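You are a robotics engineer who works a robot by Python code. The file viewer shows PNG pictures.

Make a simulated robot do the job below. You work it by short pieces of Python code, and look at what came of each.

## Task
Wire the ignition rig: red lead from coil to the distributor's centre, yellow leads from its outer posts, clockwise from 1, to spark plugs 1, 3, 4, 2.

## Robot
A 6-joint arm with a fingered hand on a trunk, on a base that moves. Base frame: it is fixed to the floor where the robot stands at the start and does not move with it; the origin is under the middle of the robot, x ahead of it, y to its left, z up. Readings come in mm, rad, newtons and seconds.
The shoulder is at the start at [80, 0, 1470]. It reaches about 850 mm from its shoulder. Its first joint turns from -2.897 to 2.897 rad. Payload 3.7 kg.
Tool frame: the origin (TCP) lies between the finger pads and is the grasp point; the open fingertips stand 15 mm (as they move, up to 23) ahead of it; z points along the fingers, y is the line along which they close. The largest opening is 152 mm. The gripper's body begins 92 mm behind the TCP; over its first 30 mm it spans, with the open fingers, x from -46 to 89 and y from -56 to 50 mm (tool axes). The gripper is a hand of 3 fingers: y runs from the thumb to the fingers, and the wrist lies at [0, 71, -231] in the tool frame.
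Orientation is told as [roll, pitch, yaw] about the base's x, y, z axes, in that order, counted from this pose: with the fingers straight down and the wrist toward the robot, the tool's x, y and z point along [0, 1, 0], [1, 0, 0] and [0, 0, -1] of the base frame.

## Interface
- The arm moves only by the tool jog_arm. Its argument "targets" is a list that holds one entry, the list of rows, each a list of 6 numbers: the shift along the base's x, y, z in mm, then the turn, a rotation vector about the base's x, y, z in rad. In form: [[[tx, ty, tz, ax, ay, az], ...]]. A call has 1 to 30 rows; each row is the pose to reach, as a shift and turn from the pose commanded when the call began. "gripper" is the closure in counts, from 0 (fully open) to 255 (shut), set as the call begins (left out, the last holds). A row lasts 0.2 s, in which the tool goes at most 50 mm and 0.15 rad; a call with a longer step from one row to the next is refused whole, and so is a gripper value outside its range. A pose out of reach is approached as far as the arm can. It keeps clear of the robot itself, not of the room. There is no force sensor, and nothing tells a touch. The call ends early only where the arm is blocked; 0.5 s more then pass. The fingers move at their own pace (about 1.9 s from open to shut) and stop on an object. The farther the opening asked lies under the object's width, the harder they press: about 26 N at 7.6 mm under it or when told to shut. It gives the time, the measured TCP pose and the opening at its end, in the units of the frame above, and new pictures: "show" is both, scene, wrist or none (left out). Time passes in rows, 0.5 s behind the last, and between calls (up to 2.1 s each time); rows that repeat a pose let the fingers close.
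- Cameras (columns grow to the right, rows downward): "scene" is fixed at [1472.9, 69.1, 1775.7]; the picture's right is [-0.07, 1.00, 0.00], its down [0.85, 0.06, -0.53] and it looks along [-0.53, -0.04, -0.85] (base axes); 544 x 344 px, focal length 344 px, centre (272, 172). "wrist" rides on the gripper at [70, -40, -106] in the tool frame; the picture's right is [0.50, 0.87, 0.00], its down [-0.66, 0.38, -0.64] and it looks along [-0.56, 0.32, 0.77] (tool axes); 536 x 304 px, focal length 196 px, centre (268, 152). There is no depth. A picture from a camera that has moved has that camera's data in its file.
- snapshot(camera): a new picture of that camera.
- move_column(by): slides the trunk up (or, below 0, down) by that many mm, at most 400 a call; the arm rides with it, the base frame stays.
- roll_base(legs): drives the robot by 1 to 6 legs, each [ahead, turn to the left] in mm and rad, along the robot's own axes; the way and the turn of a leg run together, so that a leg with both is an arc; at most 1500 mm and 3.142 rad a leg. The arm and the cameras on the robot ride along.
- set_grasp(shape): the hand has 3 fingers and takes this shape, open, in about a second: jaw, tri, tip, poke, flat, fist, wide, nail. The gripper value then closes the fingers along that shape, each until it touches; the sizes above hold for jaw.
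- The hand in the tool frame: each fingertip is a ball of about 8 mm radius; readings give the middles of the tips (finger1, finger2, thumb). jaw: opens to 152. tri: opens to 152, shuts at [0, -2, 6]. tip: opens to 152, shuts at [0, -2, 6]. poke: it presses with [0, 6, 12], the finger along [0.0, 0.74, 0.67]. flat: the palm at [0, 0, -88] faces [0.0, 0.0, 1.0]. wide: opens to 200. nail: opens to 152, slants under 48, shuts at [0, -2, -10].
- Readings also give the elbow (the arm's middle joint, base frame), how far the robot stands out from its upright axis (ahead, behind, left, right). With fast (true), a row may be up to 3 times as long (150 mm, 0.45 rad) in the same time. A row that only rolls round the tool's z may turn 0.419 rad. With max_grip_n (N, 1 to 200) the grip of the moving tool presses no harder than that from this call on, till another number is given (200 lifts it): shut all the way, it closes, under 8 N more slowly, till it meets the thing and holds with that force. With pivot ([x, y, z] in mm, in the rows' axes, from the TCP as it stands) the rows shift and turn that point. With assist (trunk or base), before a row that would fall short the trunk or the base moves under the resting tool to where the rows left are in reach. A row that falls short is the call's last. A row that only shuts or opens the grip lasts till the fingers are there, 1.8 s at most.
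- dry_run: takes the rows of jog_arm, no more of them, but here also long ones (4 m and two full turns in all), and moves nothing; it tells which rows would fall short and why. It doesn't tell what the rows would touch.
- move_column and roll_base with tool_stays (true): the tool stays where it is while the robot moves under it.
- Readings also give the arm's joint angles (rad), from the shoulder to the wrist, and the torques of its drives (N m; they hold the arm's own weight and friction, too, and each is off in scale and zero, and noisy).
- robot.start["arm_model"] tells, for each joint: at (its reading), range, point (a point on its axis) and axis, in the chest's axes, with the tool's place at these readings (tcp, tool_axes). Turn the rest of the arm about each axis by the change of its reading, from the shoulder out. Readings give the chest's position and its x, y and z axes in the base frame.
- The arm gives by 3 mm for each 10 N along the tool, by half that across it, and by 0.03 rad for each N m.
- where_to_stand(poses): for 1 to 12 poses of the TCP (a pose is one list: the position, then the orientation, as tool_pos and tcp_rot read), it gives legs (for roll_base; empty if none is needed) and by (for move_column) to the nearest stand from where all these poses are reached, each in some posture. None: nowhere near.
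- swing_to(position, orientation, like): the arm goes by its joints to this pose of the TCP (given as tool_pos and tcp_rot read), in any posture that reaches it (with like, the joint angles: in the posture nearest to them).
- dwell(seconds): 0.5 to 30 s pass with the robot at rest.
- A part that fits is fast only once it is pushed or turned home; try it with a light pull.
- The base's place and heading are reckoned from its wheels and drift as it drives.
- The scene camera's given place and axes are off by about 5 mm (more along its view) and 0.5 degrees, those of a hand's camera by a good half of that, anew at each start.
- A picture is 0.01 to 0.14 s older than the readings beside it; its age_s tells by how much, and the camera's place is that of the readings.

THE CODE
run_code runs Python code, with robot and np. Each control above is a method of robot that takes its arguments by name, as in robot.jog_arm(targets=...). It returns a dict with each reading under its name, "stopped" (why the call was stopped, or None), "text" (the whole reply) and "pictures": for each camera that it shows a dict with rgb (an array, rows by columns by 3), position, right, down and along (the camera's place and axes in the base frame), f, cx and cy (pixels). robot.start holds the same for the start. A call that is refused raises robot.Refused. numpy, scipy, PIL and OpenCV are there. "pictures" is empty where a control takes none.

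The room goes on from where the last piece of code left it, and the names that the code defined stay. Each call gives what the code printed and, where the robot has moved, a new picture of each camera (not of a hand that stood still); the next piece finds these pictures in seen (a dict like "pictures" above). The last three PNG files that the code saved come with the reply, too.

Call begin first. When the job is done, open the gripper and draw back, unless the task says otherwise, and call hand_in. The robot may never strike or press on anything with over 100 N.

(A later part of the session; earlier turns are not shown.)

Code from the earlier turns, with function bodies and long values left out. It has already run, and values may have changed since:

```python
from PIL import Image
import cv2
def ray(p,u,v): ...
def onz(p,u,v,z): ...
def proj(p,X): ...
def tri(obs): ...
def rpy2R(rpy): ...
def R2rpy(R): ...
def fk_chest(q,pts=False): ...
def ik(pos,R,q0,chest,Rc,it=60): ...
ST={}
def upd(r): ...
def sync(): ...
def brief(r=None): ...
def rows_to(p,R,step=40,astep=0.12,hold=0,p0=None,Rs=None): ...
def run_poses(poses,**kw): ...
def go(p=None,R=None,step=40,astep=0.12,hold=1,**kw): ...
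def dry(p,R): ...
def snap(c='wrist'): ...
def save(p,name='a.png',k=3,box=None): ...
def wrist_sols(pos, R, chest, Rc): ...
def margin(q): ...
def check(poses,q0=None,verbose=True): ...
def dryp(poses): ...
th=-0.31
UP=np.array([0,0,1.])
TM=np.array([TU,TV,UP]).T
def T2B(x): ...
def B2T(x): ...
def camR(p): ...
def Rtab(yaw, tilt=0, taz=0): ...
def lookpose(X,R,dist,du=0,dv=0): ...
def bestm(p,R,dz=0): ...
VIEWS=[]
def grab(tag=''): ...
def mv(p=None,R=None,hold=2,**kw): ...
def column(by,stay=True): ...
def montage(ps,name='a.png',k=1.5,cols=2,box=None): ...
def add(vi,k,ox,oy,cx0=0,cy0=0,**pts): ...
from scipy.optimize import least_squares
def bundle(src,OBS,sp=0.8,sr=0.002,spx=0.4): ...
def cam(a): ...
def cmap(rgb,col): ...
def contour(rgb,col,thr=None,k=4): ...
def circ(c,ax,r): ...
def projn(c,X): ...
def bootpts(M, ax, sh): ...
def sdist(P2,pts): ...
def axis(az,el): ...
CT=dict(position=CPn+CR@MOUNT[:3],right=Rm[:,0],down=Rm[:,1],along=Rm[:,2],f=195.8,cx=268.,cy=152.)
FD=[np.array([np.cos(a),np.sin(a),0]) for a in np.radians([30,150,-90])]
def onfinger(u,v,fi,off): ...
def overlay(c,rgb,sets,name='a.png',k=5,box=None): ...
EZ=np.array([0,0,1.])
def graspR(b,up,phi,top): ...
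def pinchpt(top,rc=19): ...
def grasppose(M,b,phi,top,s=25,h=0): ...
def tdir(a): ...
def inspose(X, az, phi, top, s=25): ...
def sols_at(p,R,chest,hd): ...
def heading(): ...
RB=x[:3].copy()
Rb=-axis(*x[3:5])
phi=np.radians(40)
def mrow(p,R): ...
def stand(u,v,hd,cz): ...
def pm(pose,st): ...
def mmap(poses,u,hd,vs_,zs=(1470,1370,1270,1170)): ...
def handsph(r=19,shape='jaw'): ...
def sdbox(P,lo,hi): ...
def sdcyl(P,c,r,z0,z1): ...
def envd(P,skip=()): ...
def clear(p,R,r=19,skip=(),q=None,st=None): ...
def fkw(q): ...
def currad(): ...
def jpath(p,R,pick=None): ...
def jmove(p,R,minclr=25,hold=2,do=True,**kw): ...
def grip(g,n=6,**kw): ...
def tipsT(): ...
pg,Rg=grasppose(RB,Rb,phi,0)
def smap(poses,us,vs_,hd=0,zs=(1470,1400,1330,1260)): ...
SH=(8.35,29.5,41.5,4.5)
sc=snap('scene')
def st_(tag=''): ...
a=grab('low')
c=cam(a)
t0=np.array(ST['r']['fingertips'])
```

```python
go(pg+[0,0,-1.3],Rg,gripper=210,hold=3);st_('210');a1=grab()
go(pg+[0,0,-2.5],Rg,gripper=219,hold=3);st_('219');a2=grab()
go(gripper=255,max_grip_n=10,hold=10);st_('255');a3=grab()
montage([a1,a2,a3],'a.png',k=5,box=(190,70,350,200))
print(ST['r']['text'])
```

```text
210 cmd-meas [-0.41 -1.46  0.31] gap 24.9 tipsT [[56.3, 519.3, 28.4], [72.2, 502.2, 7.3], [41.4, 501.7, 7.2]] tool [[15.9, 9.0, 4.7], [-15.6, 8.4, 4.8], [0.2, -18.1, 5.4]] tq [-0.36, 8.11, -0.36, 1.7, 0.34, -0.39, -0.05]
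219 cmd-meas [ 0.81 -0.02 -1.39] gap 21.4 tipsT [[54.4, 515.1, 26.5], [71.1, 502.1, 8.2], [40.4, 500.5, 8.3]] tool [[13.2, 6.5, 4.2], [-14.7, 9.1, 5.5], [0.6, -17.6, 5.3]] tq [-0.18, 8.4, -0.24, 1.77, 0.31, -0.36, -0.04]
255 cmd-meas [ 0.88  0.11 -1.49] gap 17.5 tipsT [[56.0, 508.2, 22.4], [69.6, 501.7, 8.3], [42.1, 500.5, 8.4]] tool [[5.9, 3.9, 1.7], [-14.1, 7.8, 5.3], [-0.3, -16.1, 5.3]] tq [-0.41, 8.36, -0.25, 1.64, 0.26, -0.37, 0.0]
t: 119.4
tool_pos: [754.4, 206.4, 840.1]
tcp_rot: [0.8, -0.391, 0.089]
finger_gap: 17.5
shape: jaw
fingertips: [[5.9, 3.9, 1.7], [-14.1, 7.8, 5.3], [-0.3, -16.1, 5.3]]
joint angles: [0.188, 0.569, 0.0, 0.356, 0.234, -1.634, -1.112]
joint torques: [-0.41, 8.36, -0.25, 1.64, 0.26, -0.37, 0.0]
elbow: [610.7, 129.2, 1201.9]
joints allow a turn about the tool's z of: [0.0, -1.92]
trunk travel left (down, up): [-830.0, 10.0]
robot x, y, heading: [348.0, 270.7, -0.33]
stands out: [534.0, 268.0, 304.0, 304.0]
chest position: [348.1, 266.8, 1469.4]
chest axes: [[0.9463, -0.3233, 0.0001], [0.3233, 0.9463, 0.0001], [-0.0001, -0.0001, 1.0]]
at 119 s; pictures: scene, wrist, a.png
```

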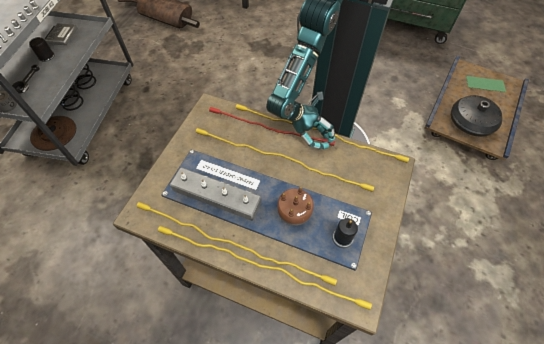

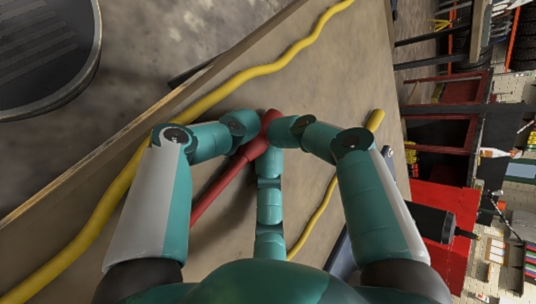

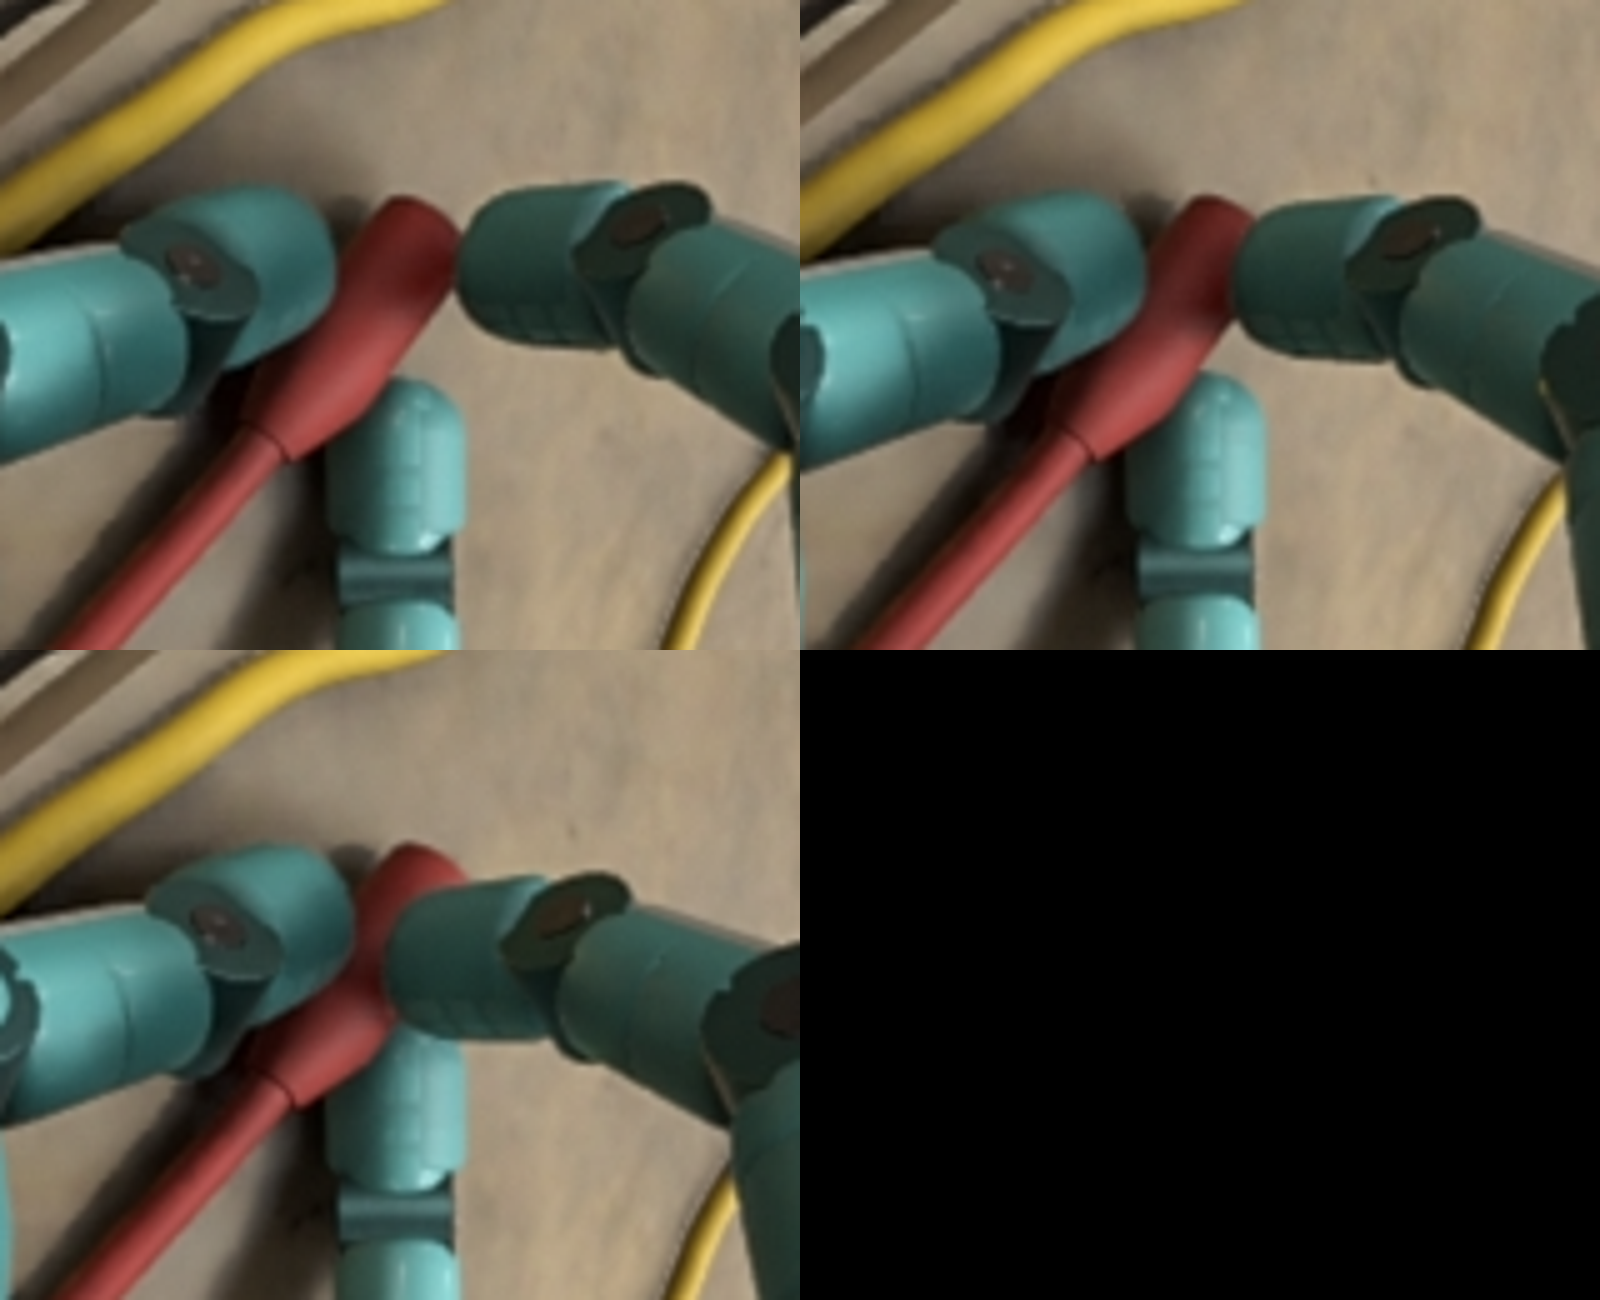

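```python
go(pg+[0,0,8],Rg,step=4,hold=3);st_('up8');a1=grab()
go(pg+[0,0,30],Rg,step=8,hold=3);st_('up30');a2=grab()
upd(robot.dwell(seconds=5));st_('wait');a3=grab()
montage([a1,a2,a3],'a.png',k=5,box=(190,70,350,200))
sc=snap('scene');save(sc,'b.png',6,(230,60,430,200))
```

```text
up8 cmd-meas [ 0.12 -2.13  0.01] gap 17.3 tipsT [[55.6, 510.5, 31.0], [70.4, 503.9, 17.3], [42.8, 502.7, 17.4]] tool [[6.2, 2.8, 2.0], [-14.1, 7.8, 5.3], [-0.3, -16.1, 5.3]] tq [-0.12, 8.74, -0.22, 2.15, 0.43, -0.49, -0.12]
up30 cmd-meas [-1.18 -2.65  0.01] gap 17.2 tipsT [[58.1, 511.2, 53.8], [71.7, 504.4, 39.3], [44.1, 503.2, 39.4]] tool [[6.2, 4.2, 1.6], [-14.1, 7.8, 5.3], [-0.3, -16.1, 5.3]] tq [-0.25, 8.3, -0.34, 2.38, 0.5, -0.47, -0.13]
wait cmd-meas [-1.58 -1.41 -1.99] gap 17.5 tipsT [[58.0, 511.3, 55.6], [71.5, 503.5, 42.7], [44.5, 502.0, 41.4]] tool [[7.1, 4.2, 2.8], [-12.7, 7.9, 4.7], [-0.3, -16.1, 5.3]] tq [-0.42, 8.11, -0.23, 2.48, 0.51, -0.5, -0.11]
at 128 s; pictures: scene, wrist, a.png, b.png
```

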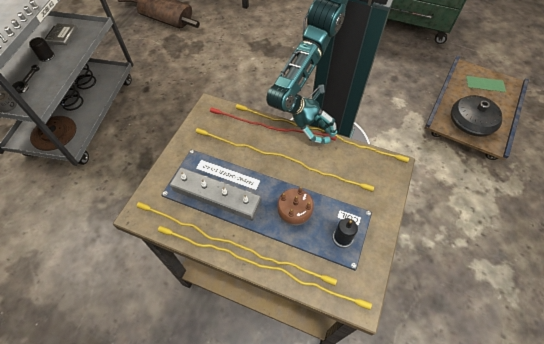

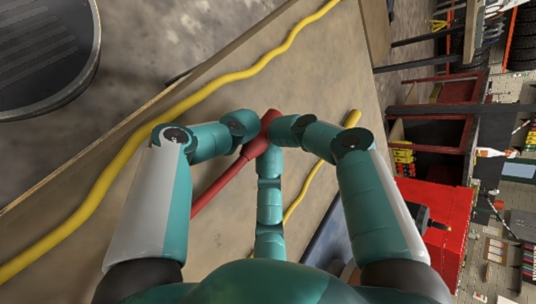

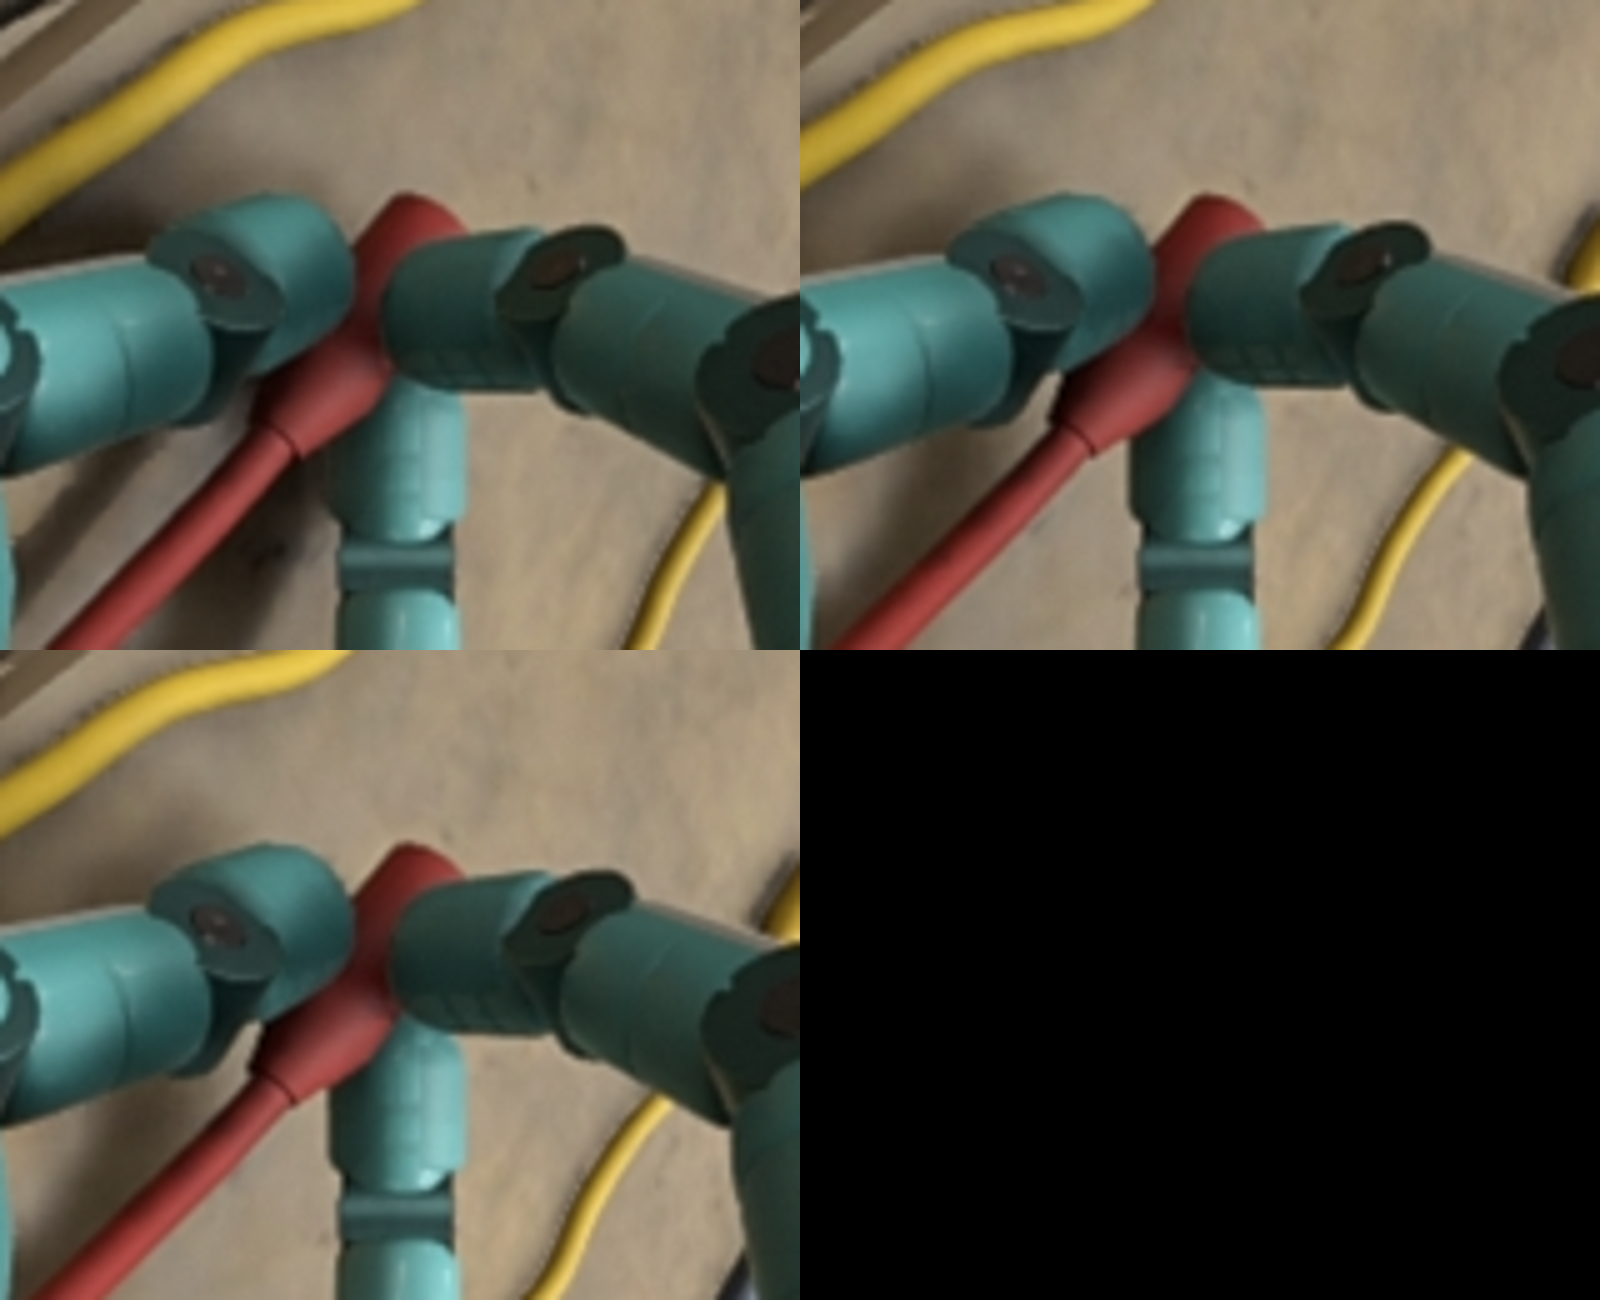

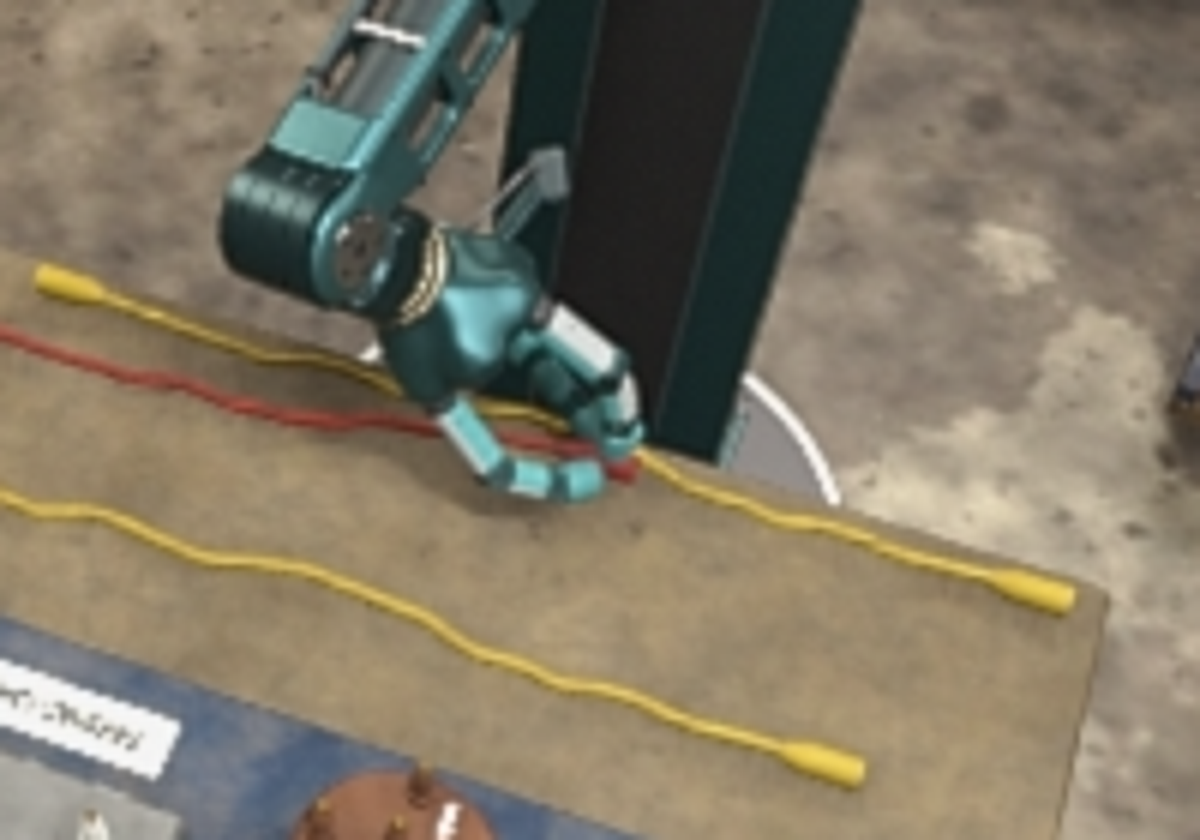

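```python
def goodcontour(rgb,col,thr=None):
    pts=contour(rgb,col,thr);f=rgb.astype(float)
    teal=((f[...,1]>f[...,0]*1.12+3)&(f[...,2]>f[...,0]*1.05+2)).astype(np.uint8)
    dt=cv2.distanceTransform(1-teal,cv2.DIST_L2,5)
    ij=np.clip(pts.astype(int),0,[535,303]);return pts[dt[ij[:,1],ij[:,0]]>2.9]
def fit_hand(a,col,M0,ax0,thr=None,rc=13.9,show='a.png',gate=3,sM=3,sa=0.12):
    e1=np.cross(ax0,EZ);e1/=np.linalg.norm(e1);e2=np.cross(ax0,e1)
    def un(x):
        ax=ax0+e1*x[3]+e2*x[4];return M0+x[:3],ax/np.linalg.norm(ax)
    pts=goodcontour(a['rgb'],col,thr);x=np.zeros(5)
    for g in (gate,2,1.5):
        M,ax=un(x);d=sdist(projn(CT,bootpts(M,ax,SH)),pts);tail=projn(CT,M+ax*(SH[2]+4))[0]
        sel=pts[(abs(d)<g)&(np.linalg.norm(pts-tail,axis=1)>9)]
        def f(x):
            M,ax=un(x);v=a['tips']-M;dd=np.linalg.norm(v-np.outer(v@ax,ax),axis=1)
            return np.r_[sdist(projn(CT,bootpts(M,ax,SH)),sel)/0.5*np.sqrt(15/max(len(sel),15)),(dd-rc)/0.8,x[:3]/sM,x[3:]/sa]
        r=least_squares(f,x,loss='soft_l1',f_scale=1.5);x=r.x
    M,ax=un(x);v=a['tips']-M;dd=np.linalg.norm(v-np.outer(v@ax,ax),axis=1)
    print('in hand M',M,'ax',ax.round(3),'chg',x[:3],np.degrees(x[3:]),'tips dist',dd,'s',v@ax,'n',len(sel),'rms %.2f'%sdist(projn(CT,bootpts(M,ax,SH)),sel).std())
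    if show:
        box=(220,85,320,185);im=overlay(CT,a['rgb'],[(bootpts(M,ax,SH),(0,255,0),True),(circ(M+ax*SH[2],ax,SH[3]),(0,255,0),True)],None,9,box)
        for p in sel: cv2.circle(im,tuple(((p-box[:2])*9).astype(int)),1,(0,0,255),-1)
        Image.fromarray(im).save(show)
    return M,ax
def boot_nominal(top,phi,s=23):
    R=graspR(np.array([1.,0,0]),EZ,phi,top);b=R.T@np.array([1.,0,0])
    return pinchpt(top,16)+b*s,-b
BM,BA=fit_hand(a3,'r',*boot_nominal(0,phi))
def bootpose(X,bdir,updir,top=0):
    # tool pose that puts the mouth at X, pointing along bdir, with the top finger towards updir
    b=-BA;t=FD[top]-b*(FD[top]@b);t/=np.linalg.norm(t)
    bdir=np.array(bdir,float)/np.linalg.norm(bdir);u=updir-bdir*(updir@bdir);u=u/np.linalg.norm(u)
    R=np.array([bdir,u,np.cross(bdir,u)]).T@np.array([b,t,np.cross(b,t)])
    return np.array(X)-R@BM,R
def carry(t,az,el):  # el: 0 boot level, 90 boot pointing down
    az,el=np.radians(az),np.radians(el);h=tdir(az)
    return bootpose(T2B(t),h*np.cos(el)-UP*np.sin(el),UP*np.cos(el)+h*np.sin(el))
for cz in (0,-60,-100,-150):
    print(cz,[round(bestm(*carry(*k),cz)[0],2) for k in [([60,650,45],80,0),([60,800,50],80,0),([70,900,70],80,0),([120,880,110],90,30),([200,830,160],120,60),([300,730,180],150,80),([373,643,160],165,90),([373,643,105],165,90),([373,643,105],180,90)]])
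```

```text
in hand M [ 3.27  3.41 27.16] ax [-0.42 -0.33 -0.84] chg [-2.61  0.02  3.54] [-4.38  7.69] tips dist [16.17 13.92 13.18] s [18.63 24.2  26.41] n 44 rms 0.30
0 [np.float64(0.2), np.float64(0.49), -1, -1, -1, -1, -1, -1, -1]
-60 [-1, np.float64(0.24), np.float64(0.43), -1, -1, -1, -1, -1, -1]
-100 [-1, np.float64(0.12), np.float64(0.3), -1, -1, -1, -1, -1, -1]
-150 [-1, -1, np.float64(0.17), -1, -1, -1, -1, -1, np.float64(0.58)]
at 128 s; pictures: a.png
```

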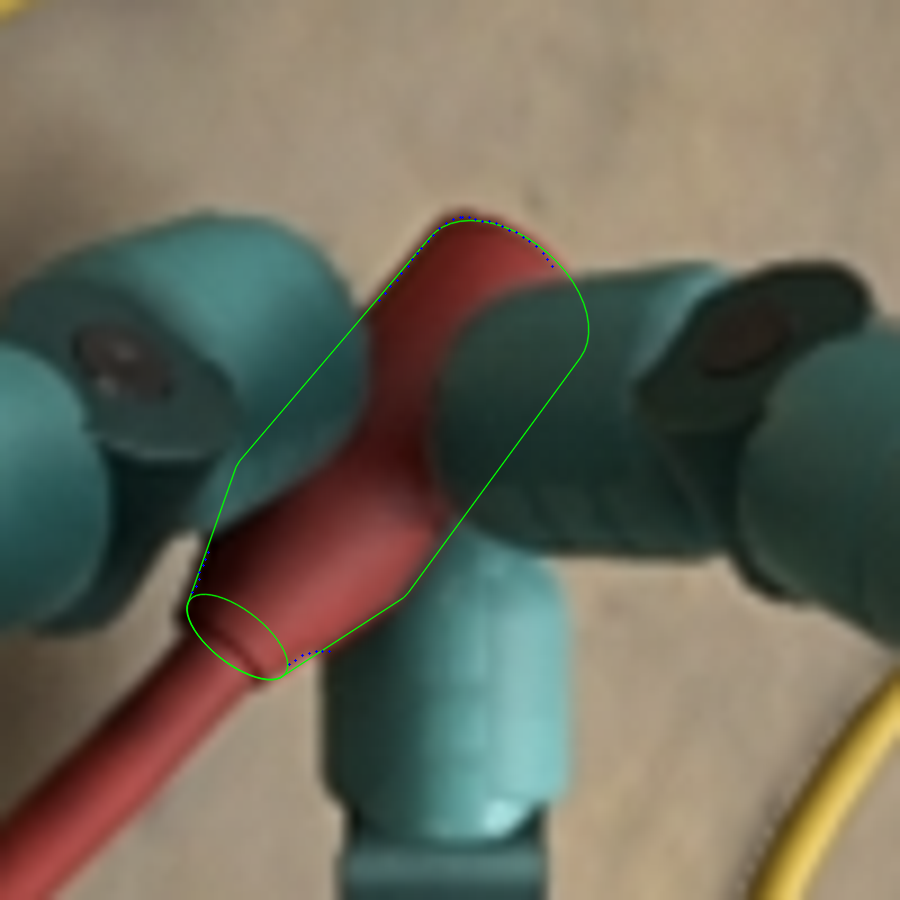

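```python
idx=[i for i,v in enumerate(VIEWS)];print([(i,v['tag']) for i,v in enumerate(VIEWS)][10:])
vs=[VIEWS[i] for i in (11,12,13,16,17,18)];cs=[cam(a) for a in vs]
for thr in (0.19,0.23):
  x=np.r_[RB,np.arctan2(-Rb[1],-Rb[0]),0,8.35,29.5,42,4.5,np.zeros(2*len(cs))]
  for it in range(3):
    sel=[]
    for i,c in enumerate(cs):
        pts=goodcontour(c['rgb'],'r',thr);d=sdist(projn(c,bootpts(x[:3],axis(*x[3:5]),x[5:9]))+x[9+2*i:11+2*i],pts)
        tail=projn(c,x[:3]+axis(*x[3:5])*(x[7]+5))[0]
        sel.append(pts[(abs(d)<2.5)&(np.linalg.norm(pts-tail,axis=1)>7.5)])
    f=lambda x:np.concatenate([sdist(projn(c,bootpts(x[:3],axis(*x[3:5]),x[5:9]))+x[9+2*i:11+2*i],p) for i,(c,p) in enumerate(zip(cs,sel))]+[x[9:]*1.0,[(x[7]-42)*3,x[4]*100]])
    r=least_squares(f,x,loss='soft_l1',f_scale=0.5);x=r.x
  print(thr,B2T(x[:3]),x[3]-th,x[4],x[5:9],x[9:],r.fun.std())
ims=[overlay(c,c['rgb'],[(bootpts(x[:3],axis(*x[3:5]),x[5:9]),(0,255,0),True)],None,6,(int(b[0])-45,int(b[1])-45,int(b[0])+45,int(b[1])+45)) for c in cs for b in [projn(c,x[:3]+axis(*x[3:5])*21)[0]]]
Image.fromarray(np.vstack([np.hstack(ims[:3]),np.hstack(ims[3:])])).save('a.png')
```

```text
[(10, ''), (11, ''), (12, ''), (13, ''), (14, 'jaw'), (15, 'nail'), (16, 'pre'), (17, 'low'), (18, ''), (19, ''), (20, ''), (21, ''), (22, ''), (23, '')]
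0.19 [ 54.14 524.16  10.38] -1.5309488793685422 -0.0008726713633140537 [ 8.23 30.2  42.18  4.25] [ 0.34  1.03  0.16  0.25 -2.23  1.32 -1.8  -0.31 -2.58  1.14 -3.55  0.03] 0.495553298679423
0.23 [ 54.56 524.34   9.51] -1.5320582674643577 9.690678259565309e-05 [ 8.   30.18 42.32  3.94] [ 0.49  0.94  0.11  0.41 -1.79  1.49 -1.71 -0.39 -1.92  0.96 -3.28 -0.17] 0.5092980613353271
at 128 s; pictures: a.png
```

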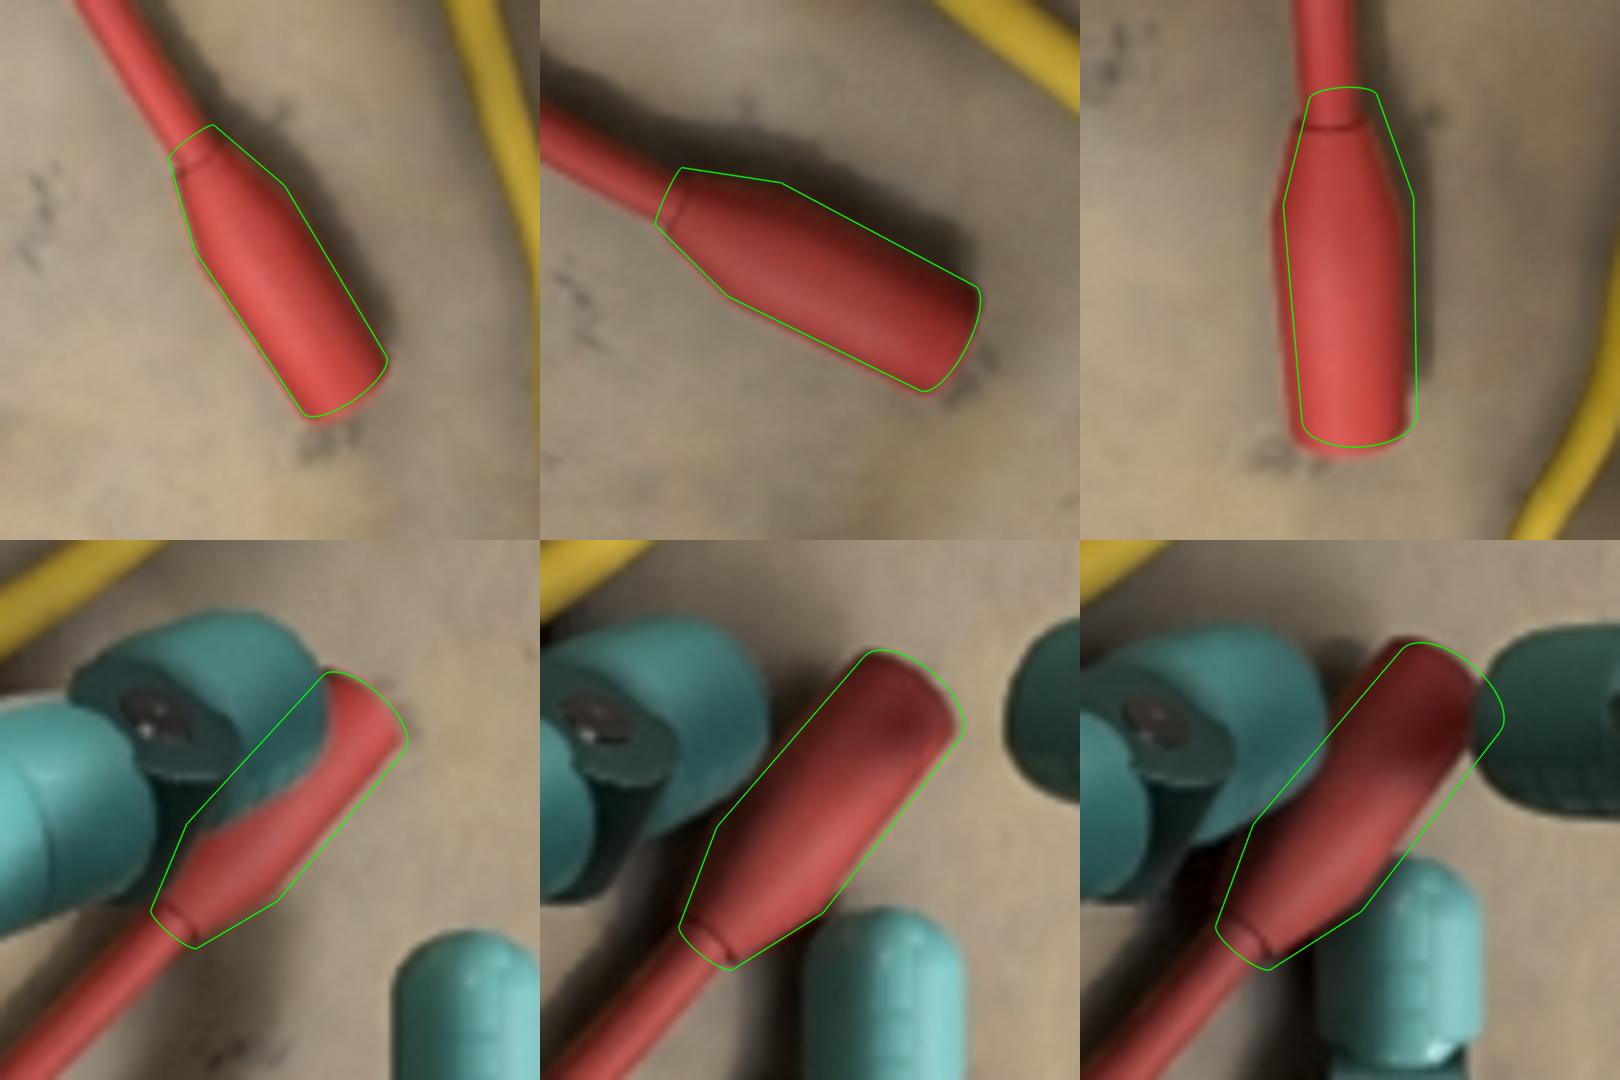

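```python
SH=(8.15,30,40,4.6)
def fit_hand(a,col,M0,ax0,top=0,thr=None,rc=13.9,show='a.png',gate=3,sM=3,spitch=0.015,syaw=0.04):
    e2=FD[top]-ax0*(FD[top]@ax0);e2/=np.linalg.norm(e2);e1=np.cross(e2,ax0)
    def un(x):
        ax=ax0+e1*x[3]+e2*x[4];return M0+e1*x[0]+e2*x[1]+ax0*x[2],ax/np.linalg.norm(ax)
    pts=goodcontour(a['rgb'],col,thr or (0.2 if col=='r' else None));x=np.zeros(5)
    for g in (gate,2,1.5):
        M,ax=un(x);d=sdist(projn(CT,bootpts(M,ax,SH)),pts);tail=projn(CT,M+ax*(SH[2]+5))[0]
        sel=pts[(abs(d)<g)&(np.linalg.norm(pts-tail,axis=1)>10)]
        def f(x):
            M,ax=un(x);v=a['tips']-M;dd=np.linalg.norm(v-np.outer(v@ax,ax),axis=1);lo=[i for i in range(3) if i!=top]
            return np.r_[sdist(projn(CT,bootpts(M,ax,SH)),sel)/0.5*np.sqrt(12/max(len(sel),12)),(dd[lo[0]]-dd[lo[1]])/1.0,(dd[top]-rc)/1.5,x[:3]/sM,x[3]/syaw,x[4]/spitch]
        r=least_squares(f,x,loss='soft_l1',f_scale=1.5);x=r.x
    M,ax=un(x);v=a['tips']-M;dd=np.linalg.norm(v-np.outer(v@ax,ax),axis=1)
    print('in hand M',M,'ax',ax.round(3),'chg(lat,up,ax)',x[:3],'yaw,pitch',np.degrees(x[3:]),'tips dist',dd,'s',v@ax,'h',v@e2,'n',len(sel),'rms %.2f'%sdist(projn(CT,bootpts(M,ax,SH)),sel).std())
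    if show:
        box=(220,85,320,185);im=overlay(CT,a['rgb'],[(bootpts(M,ax,SH),(0,255,0),True),(circ(M+ax*SH[2],ax,SH[3]),(0,255,0),True)],None,9,box)
        for p in sel: cv2.circle(im,tuple(((p-box[:2])*9).astype(int)),1,(0,0,255),-1)
        Image.fromarray(im).save(show)
    return M,ax
BM,BA=fit_hand(VIEWS[20],'r',*boot_nominal(0,phi),show=None)
BM,BA=fit_hand(a3,'r',*boot_nominal(0,phi))
print(boot_nominal(0,phi))
for cz in (0,-60,-100,-150,-220):
    print(cz,np.array([bestm(*carry(*k),cz)[0] for k in [([60,650,45],80,0),([60,800,50],80,0),([70,900,70],80,0),([120,880,110],90,30),([200,830,160],120,60),([300,730,180],150,80),([373,643,160],165,90),([373,643,105],165,90),([373,643,105],180,90)]]))
```

```text
in hand M [ 6.27  2.14 23.57] ax [-0.58 -0.28 -0.77] chg(lat,up,ax) [-1.28 -0.18  0.22] yaw,pitch [2.86 0.24] tips dist [14.44 13.9  13.67] s [16.52 24.24 22.86] h [14.48  0.4   0.4 ] n 34 rms 0.34
in hand M [ 5.23  2.99 25.53] ax [-0.55 -0.32 -0.77] chg(lat,up,ax) [-0.03 -1.81 -0.98] yaw,pitch [0.17 0.36] tips dist [16.22 13.54 13.97] s [16.09 24.42 24.69] h [16.32  3.38  2.02] n 44 rms 0.27
(array([ 5.88,  3.39, 23.62]), array([-0.56, -0.32, -0.77]))
0 [ 0.17  0.44  0.37 -1.   -1.   -1.   -1.   -1.   -1.  ]
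-60 [-1.    0.23  0.4  -1.   -1.   -1.   -1.   -1.   -1.  ]
-100 [-1.    0.11  0.28 -1.   -1.   -1.   -1.   -1.    0.66]
-150 [-1.   -1.    0.14  0.1  -1.   -1.    0.47 -1.    0.74]
-220 [-1.   -1.   -1.   -1.   -1.   -1.    0.38  0.45  0.63]
at 128 s; pictures: a.png
```

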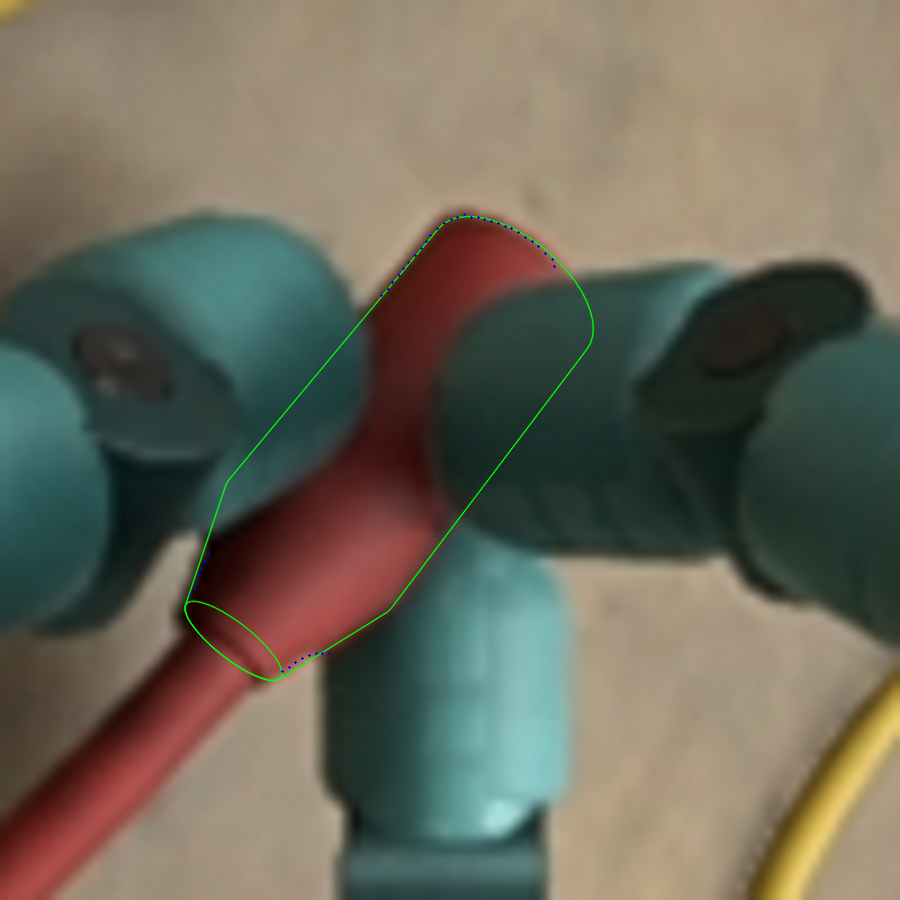

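```python
b0=B2T(ST['chest']);print(b0,heading()-th)
Pc=carry([60,640,50],70,0)
for hd in (0,0.5,1.0,1.44): print(hd,[ (round(margin(q),2),q) for q in sols_at(*Pc,*stand(b0[0],b0[1],hd,1470))])
for az in (120,135,150,165):
    print(az,[round(min(pm(carry([373,643,z],az,90),stand(-310,720,0,cz)) for z in (100,170)),2) for cz in (1470,1420,1370,1320)])
for az in (-110,-125,-140,-155):
    P=grasppose(T2B([75,470,8]),tdir(np.radians(az)),phi,0)
    print('2nd',az,[round(min(pm((P[0]+[0,0,h],P[1]),stand(-310,720,0,cz)) for h in (0,50)),2) for cz in (1470,1420,1370,1320)])
for az in (-120,-135,-150):
    print('ctr',az,[round(min(pm(carry([353,489,z],az,90),stand(-310,720,0,cz)) for z in (90,160)),2) for cz in (1470,1420,1370,1320)],[round(min(pm(carry([353,489,z],az,90),stand(-310,600,0,cz)) for z in (90,160)),2) for cz in (1470,1420,1370,1320)])
```

```text
[-349.27  436.04  647.4 ] -0.01921357439893645
0 [(np.float64(0.2), array([-0.05,  0.11,  0.  ,  1.3 ,  0.63, -1.81, -0.37]))]
0.5 [(np.float64(0.14), array([ 0.57,  0.14,  0.  ,  1.26,  0.58, -1.87, -0.47]))]
1.0 [(np.float64(0.13), array([ 1.14,  0.25,  0.  ,  1.11,  0.54, -1.87, -0.56]))]
1.44 [(np.float64(0.19), array([ 1.6 ,  0.38,  0.  ,  0.91,  0.52, -1.82, -0.62]))]
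120 [-1, -1, -1, -1]
135 [-1, -1, np.float64(0.31), np.float64(0.25)]
150 [np.float64(0.43), np.float64(0.59), np.float64(0.52), np.float64(0.45)]
165 [np.float64(0.87), np.float64(0.83), np.float64(0.73), np.float64(0.63)]
2nd -110 [np.float64(0.1), np.float64(0.28), np.float64(0.4), np.float64(0.5)]
2nd -125 [-1, -1, np.float64(0.13), np.float64(0.25)]
2nd -140 [-1, -1, -1, np.float64(0.02)]
2nd -155 [-1, -1, -1, -1]
ctr -120 [-1, -1, -1, -1] [-1, np.float64(0.4), np.float64(0.23), np.float64(0.09)]
ctr -135 [-1, -1, np.float64(0.22), np.float64(0.07)] [np.float64(0.23), np.float64(0.03), -1, -1]
ctr -150 [-1, -1, -1, -1] [np.float64(0.03), -1, np.float64(0.11), np.float64(0.19)]
at 128 s; pictures: none, as the robot has not moved
```

```python
Pc=carry([65,640,50],70,0)
mv(*Pc,step=15,astep=0.06);brief()
def roll(legs,stay=False):
    r=upd(robot.roll_base(legs=legs,tool_stays=stay));sync()
    print('base',B2T(ST['chest']),'hd %.3f'%(heading()-th),'tool',B2T(ST['p']),'q',ST['q'],r['stopped']);return r
roll([[0,1.441]],True)
s1=snap('scene')
roll([[297,0]])
s2=snap('scene')
roll([[0,-1.422]],True)
a=grab();fit_hand(a,'r',BM,BA)
montage([s1,s2],'b.png',k=3,box=(190,40,460,260))
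```

```text
pos [790.0, 317.6, 883.6] rot [0.803, -0.393, -0.307] gap 18.0 q [-0.077, 0.124, 0.0, 1.285, 0.63, -1.808, -0.36] stop None
base [-349.14  435.97  647.4 ] hd 1.469 tool [ 46.37 638.37  59.6 ] q [ 1.58  0.39  0.    0.89  0.52 -1.81 -0.62] None
base [-315.28  733.48  646.3 ] hd 1.460 tool [ 80.97 931.61  61.1 ] q [ 1.58  0.39  0.    0.89  0.52 -1.81 -0.62] None
base [-315.13  730.7   646.6 ] hd 0.039 tool [ 81.84 930.84  59.5 ] q [-0.05  0.12  0.    1.29  0.63 -1.81 -0.36] None
in hand M [ 3.78  2.89 26.62] ax [-0.56 -0.32 -0.77] chg(lat,up,ax) [ 0.64 -1.7  -0.  ] yaw,pitch [ 0.12 -0.03] tips dist [13.49  9.53  9.49] s [13.67 19.58 20.91] h [13.46  6.87  6.87] n 0 rms nan
at 157 s; pictures: scene, wrist, a.png, b.png
```

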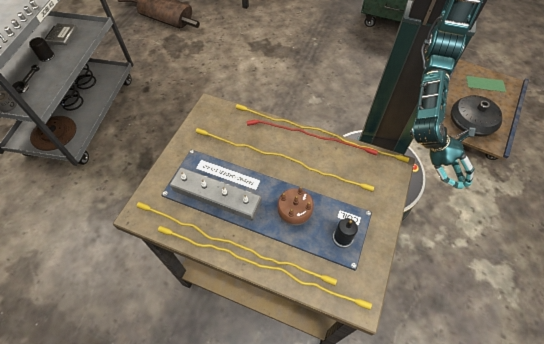

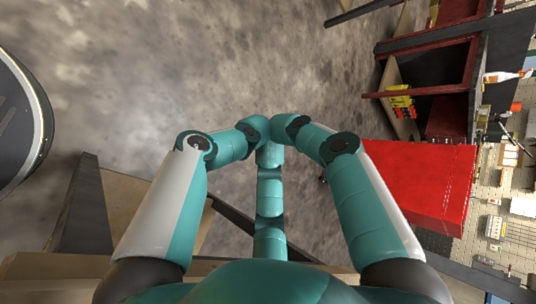

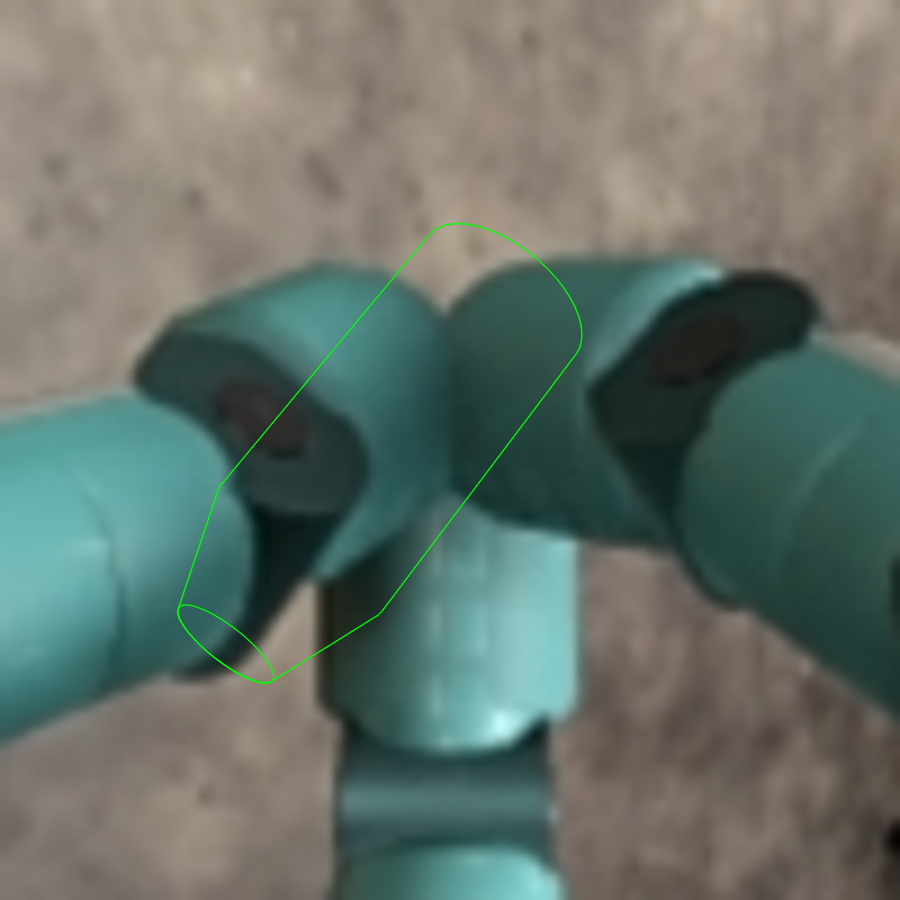

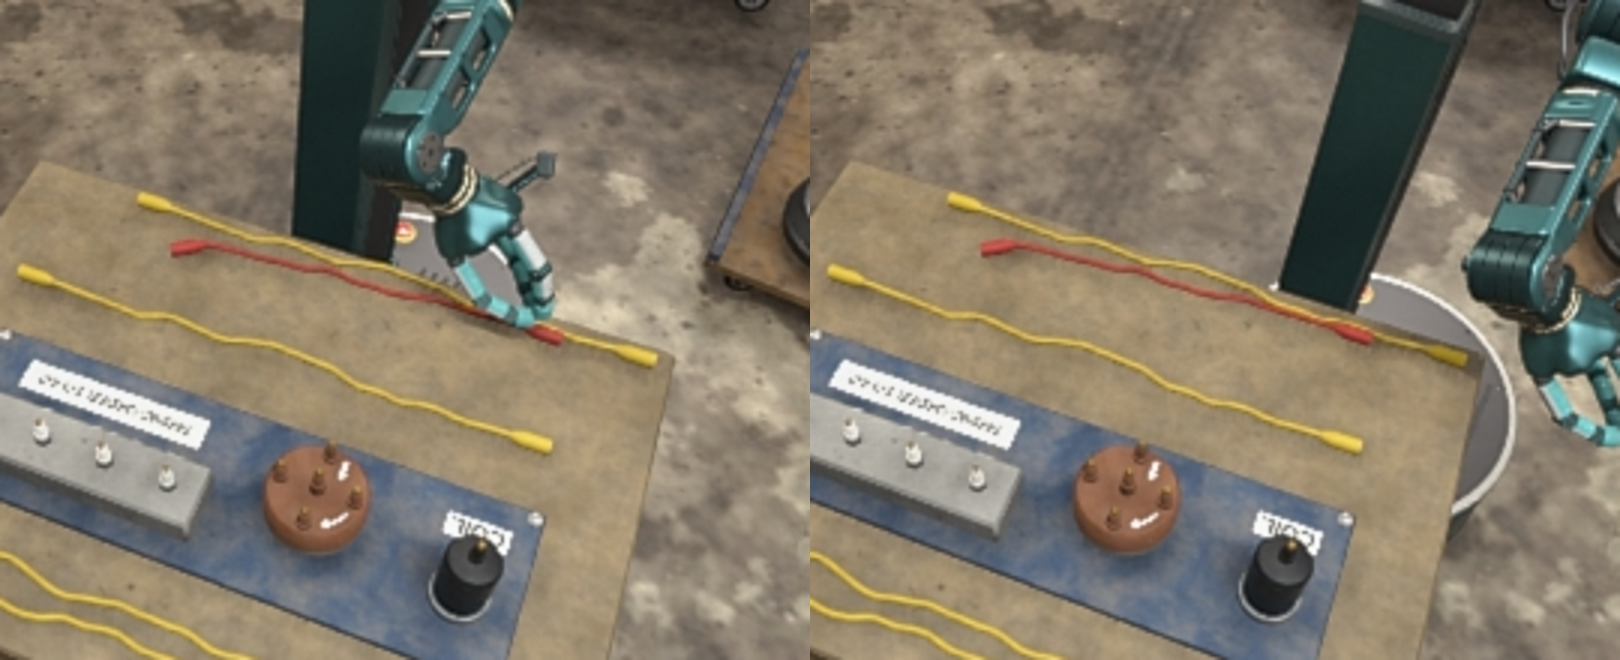

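```python
mv(ST['cp']+[0,0,20],None,gripper=0,max_grip_n=200)
n0=len(VIEWS)
for t,R in [([90,660,150],Rtab(2.3,0.0,0)),([290,560,200],Rtab(2.5,0.15,0)),([280,470,200],Rtab(1.9,0.35,0))]:
    jmove(T2B(t),R,hold=3);grab()
save(VIEWS[n0],'a.png');save(VIEWS[n0+1],'b.png');save(VIEWS[n0+2],'c.png');print(n0)
```

```text
jpath 20 clear (35.2, 'table', 24) box [ 89. 660.  83.] [109. 926. 150.] q [ 0.12 -0.03  0.    2.02 -0.46 -1.46 -2.45]
jpath 7 clear (71.8, 'DC', 24) box [121. 560. 151.] [290. 651. 200.] q [ 0.33  0.51  0.    1.41 -0.21 -1.12 -2.75]
jpath 6 clear (77.3, 'DC', 24) box [280. 470. 198.] [288. 546. 200.] q [ 0.48  0.52  0.    1.35 -0.41 -1.09 -2.18]
25
at 167 s; pictures: scene, wrist, a.png, b.png, c.png
```

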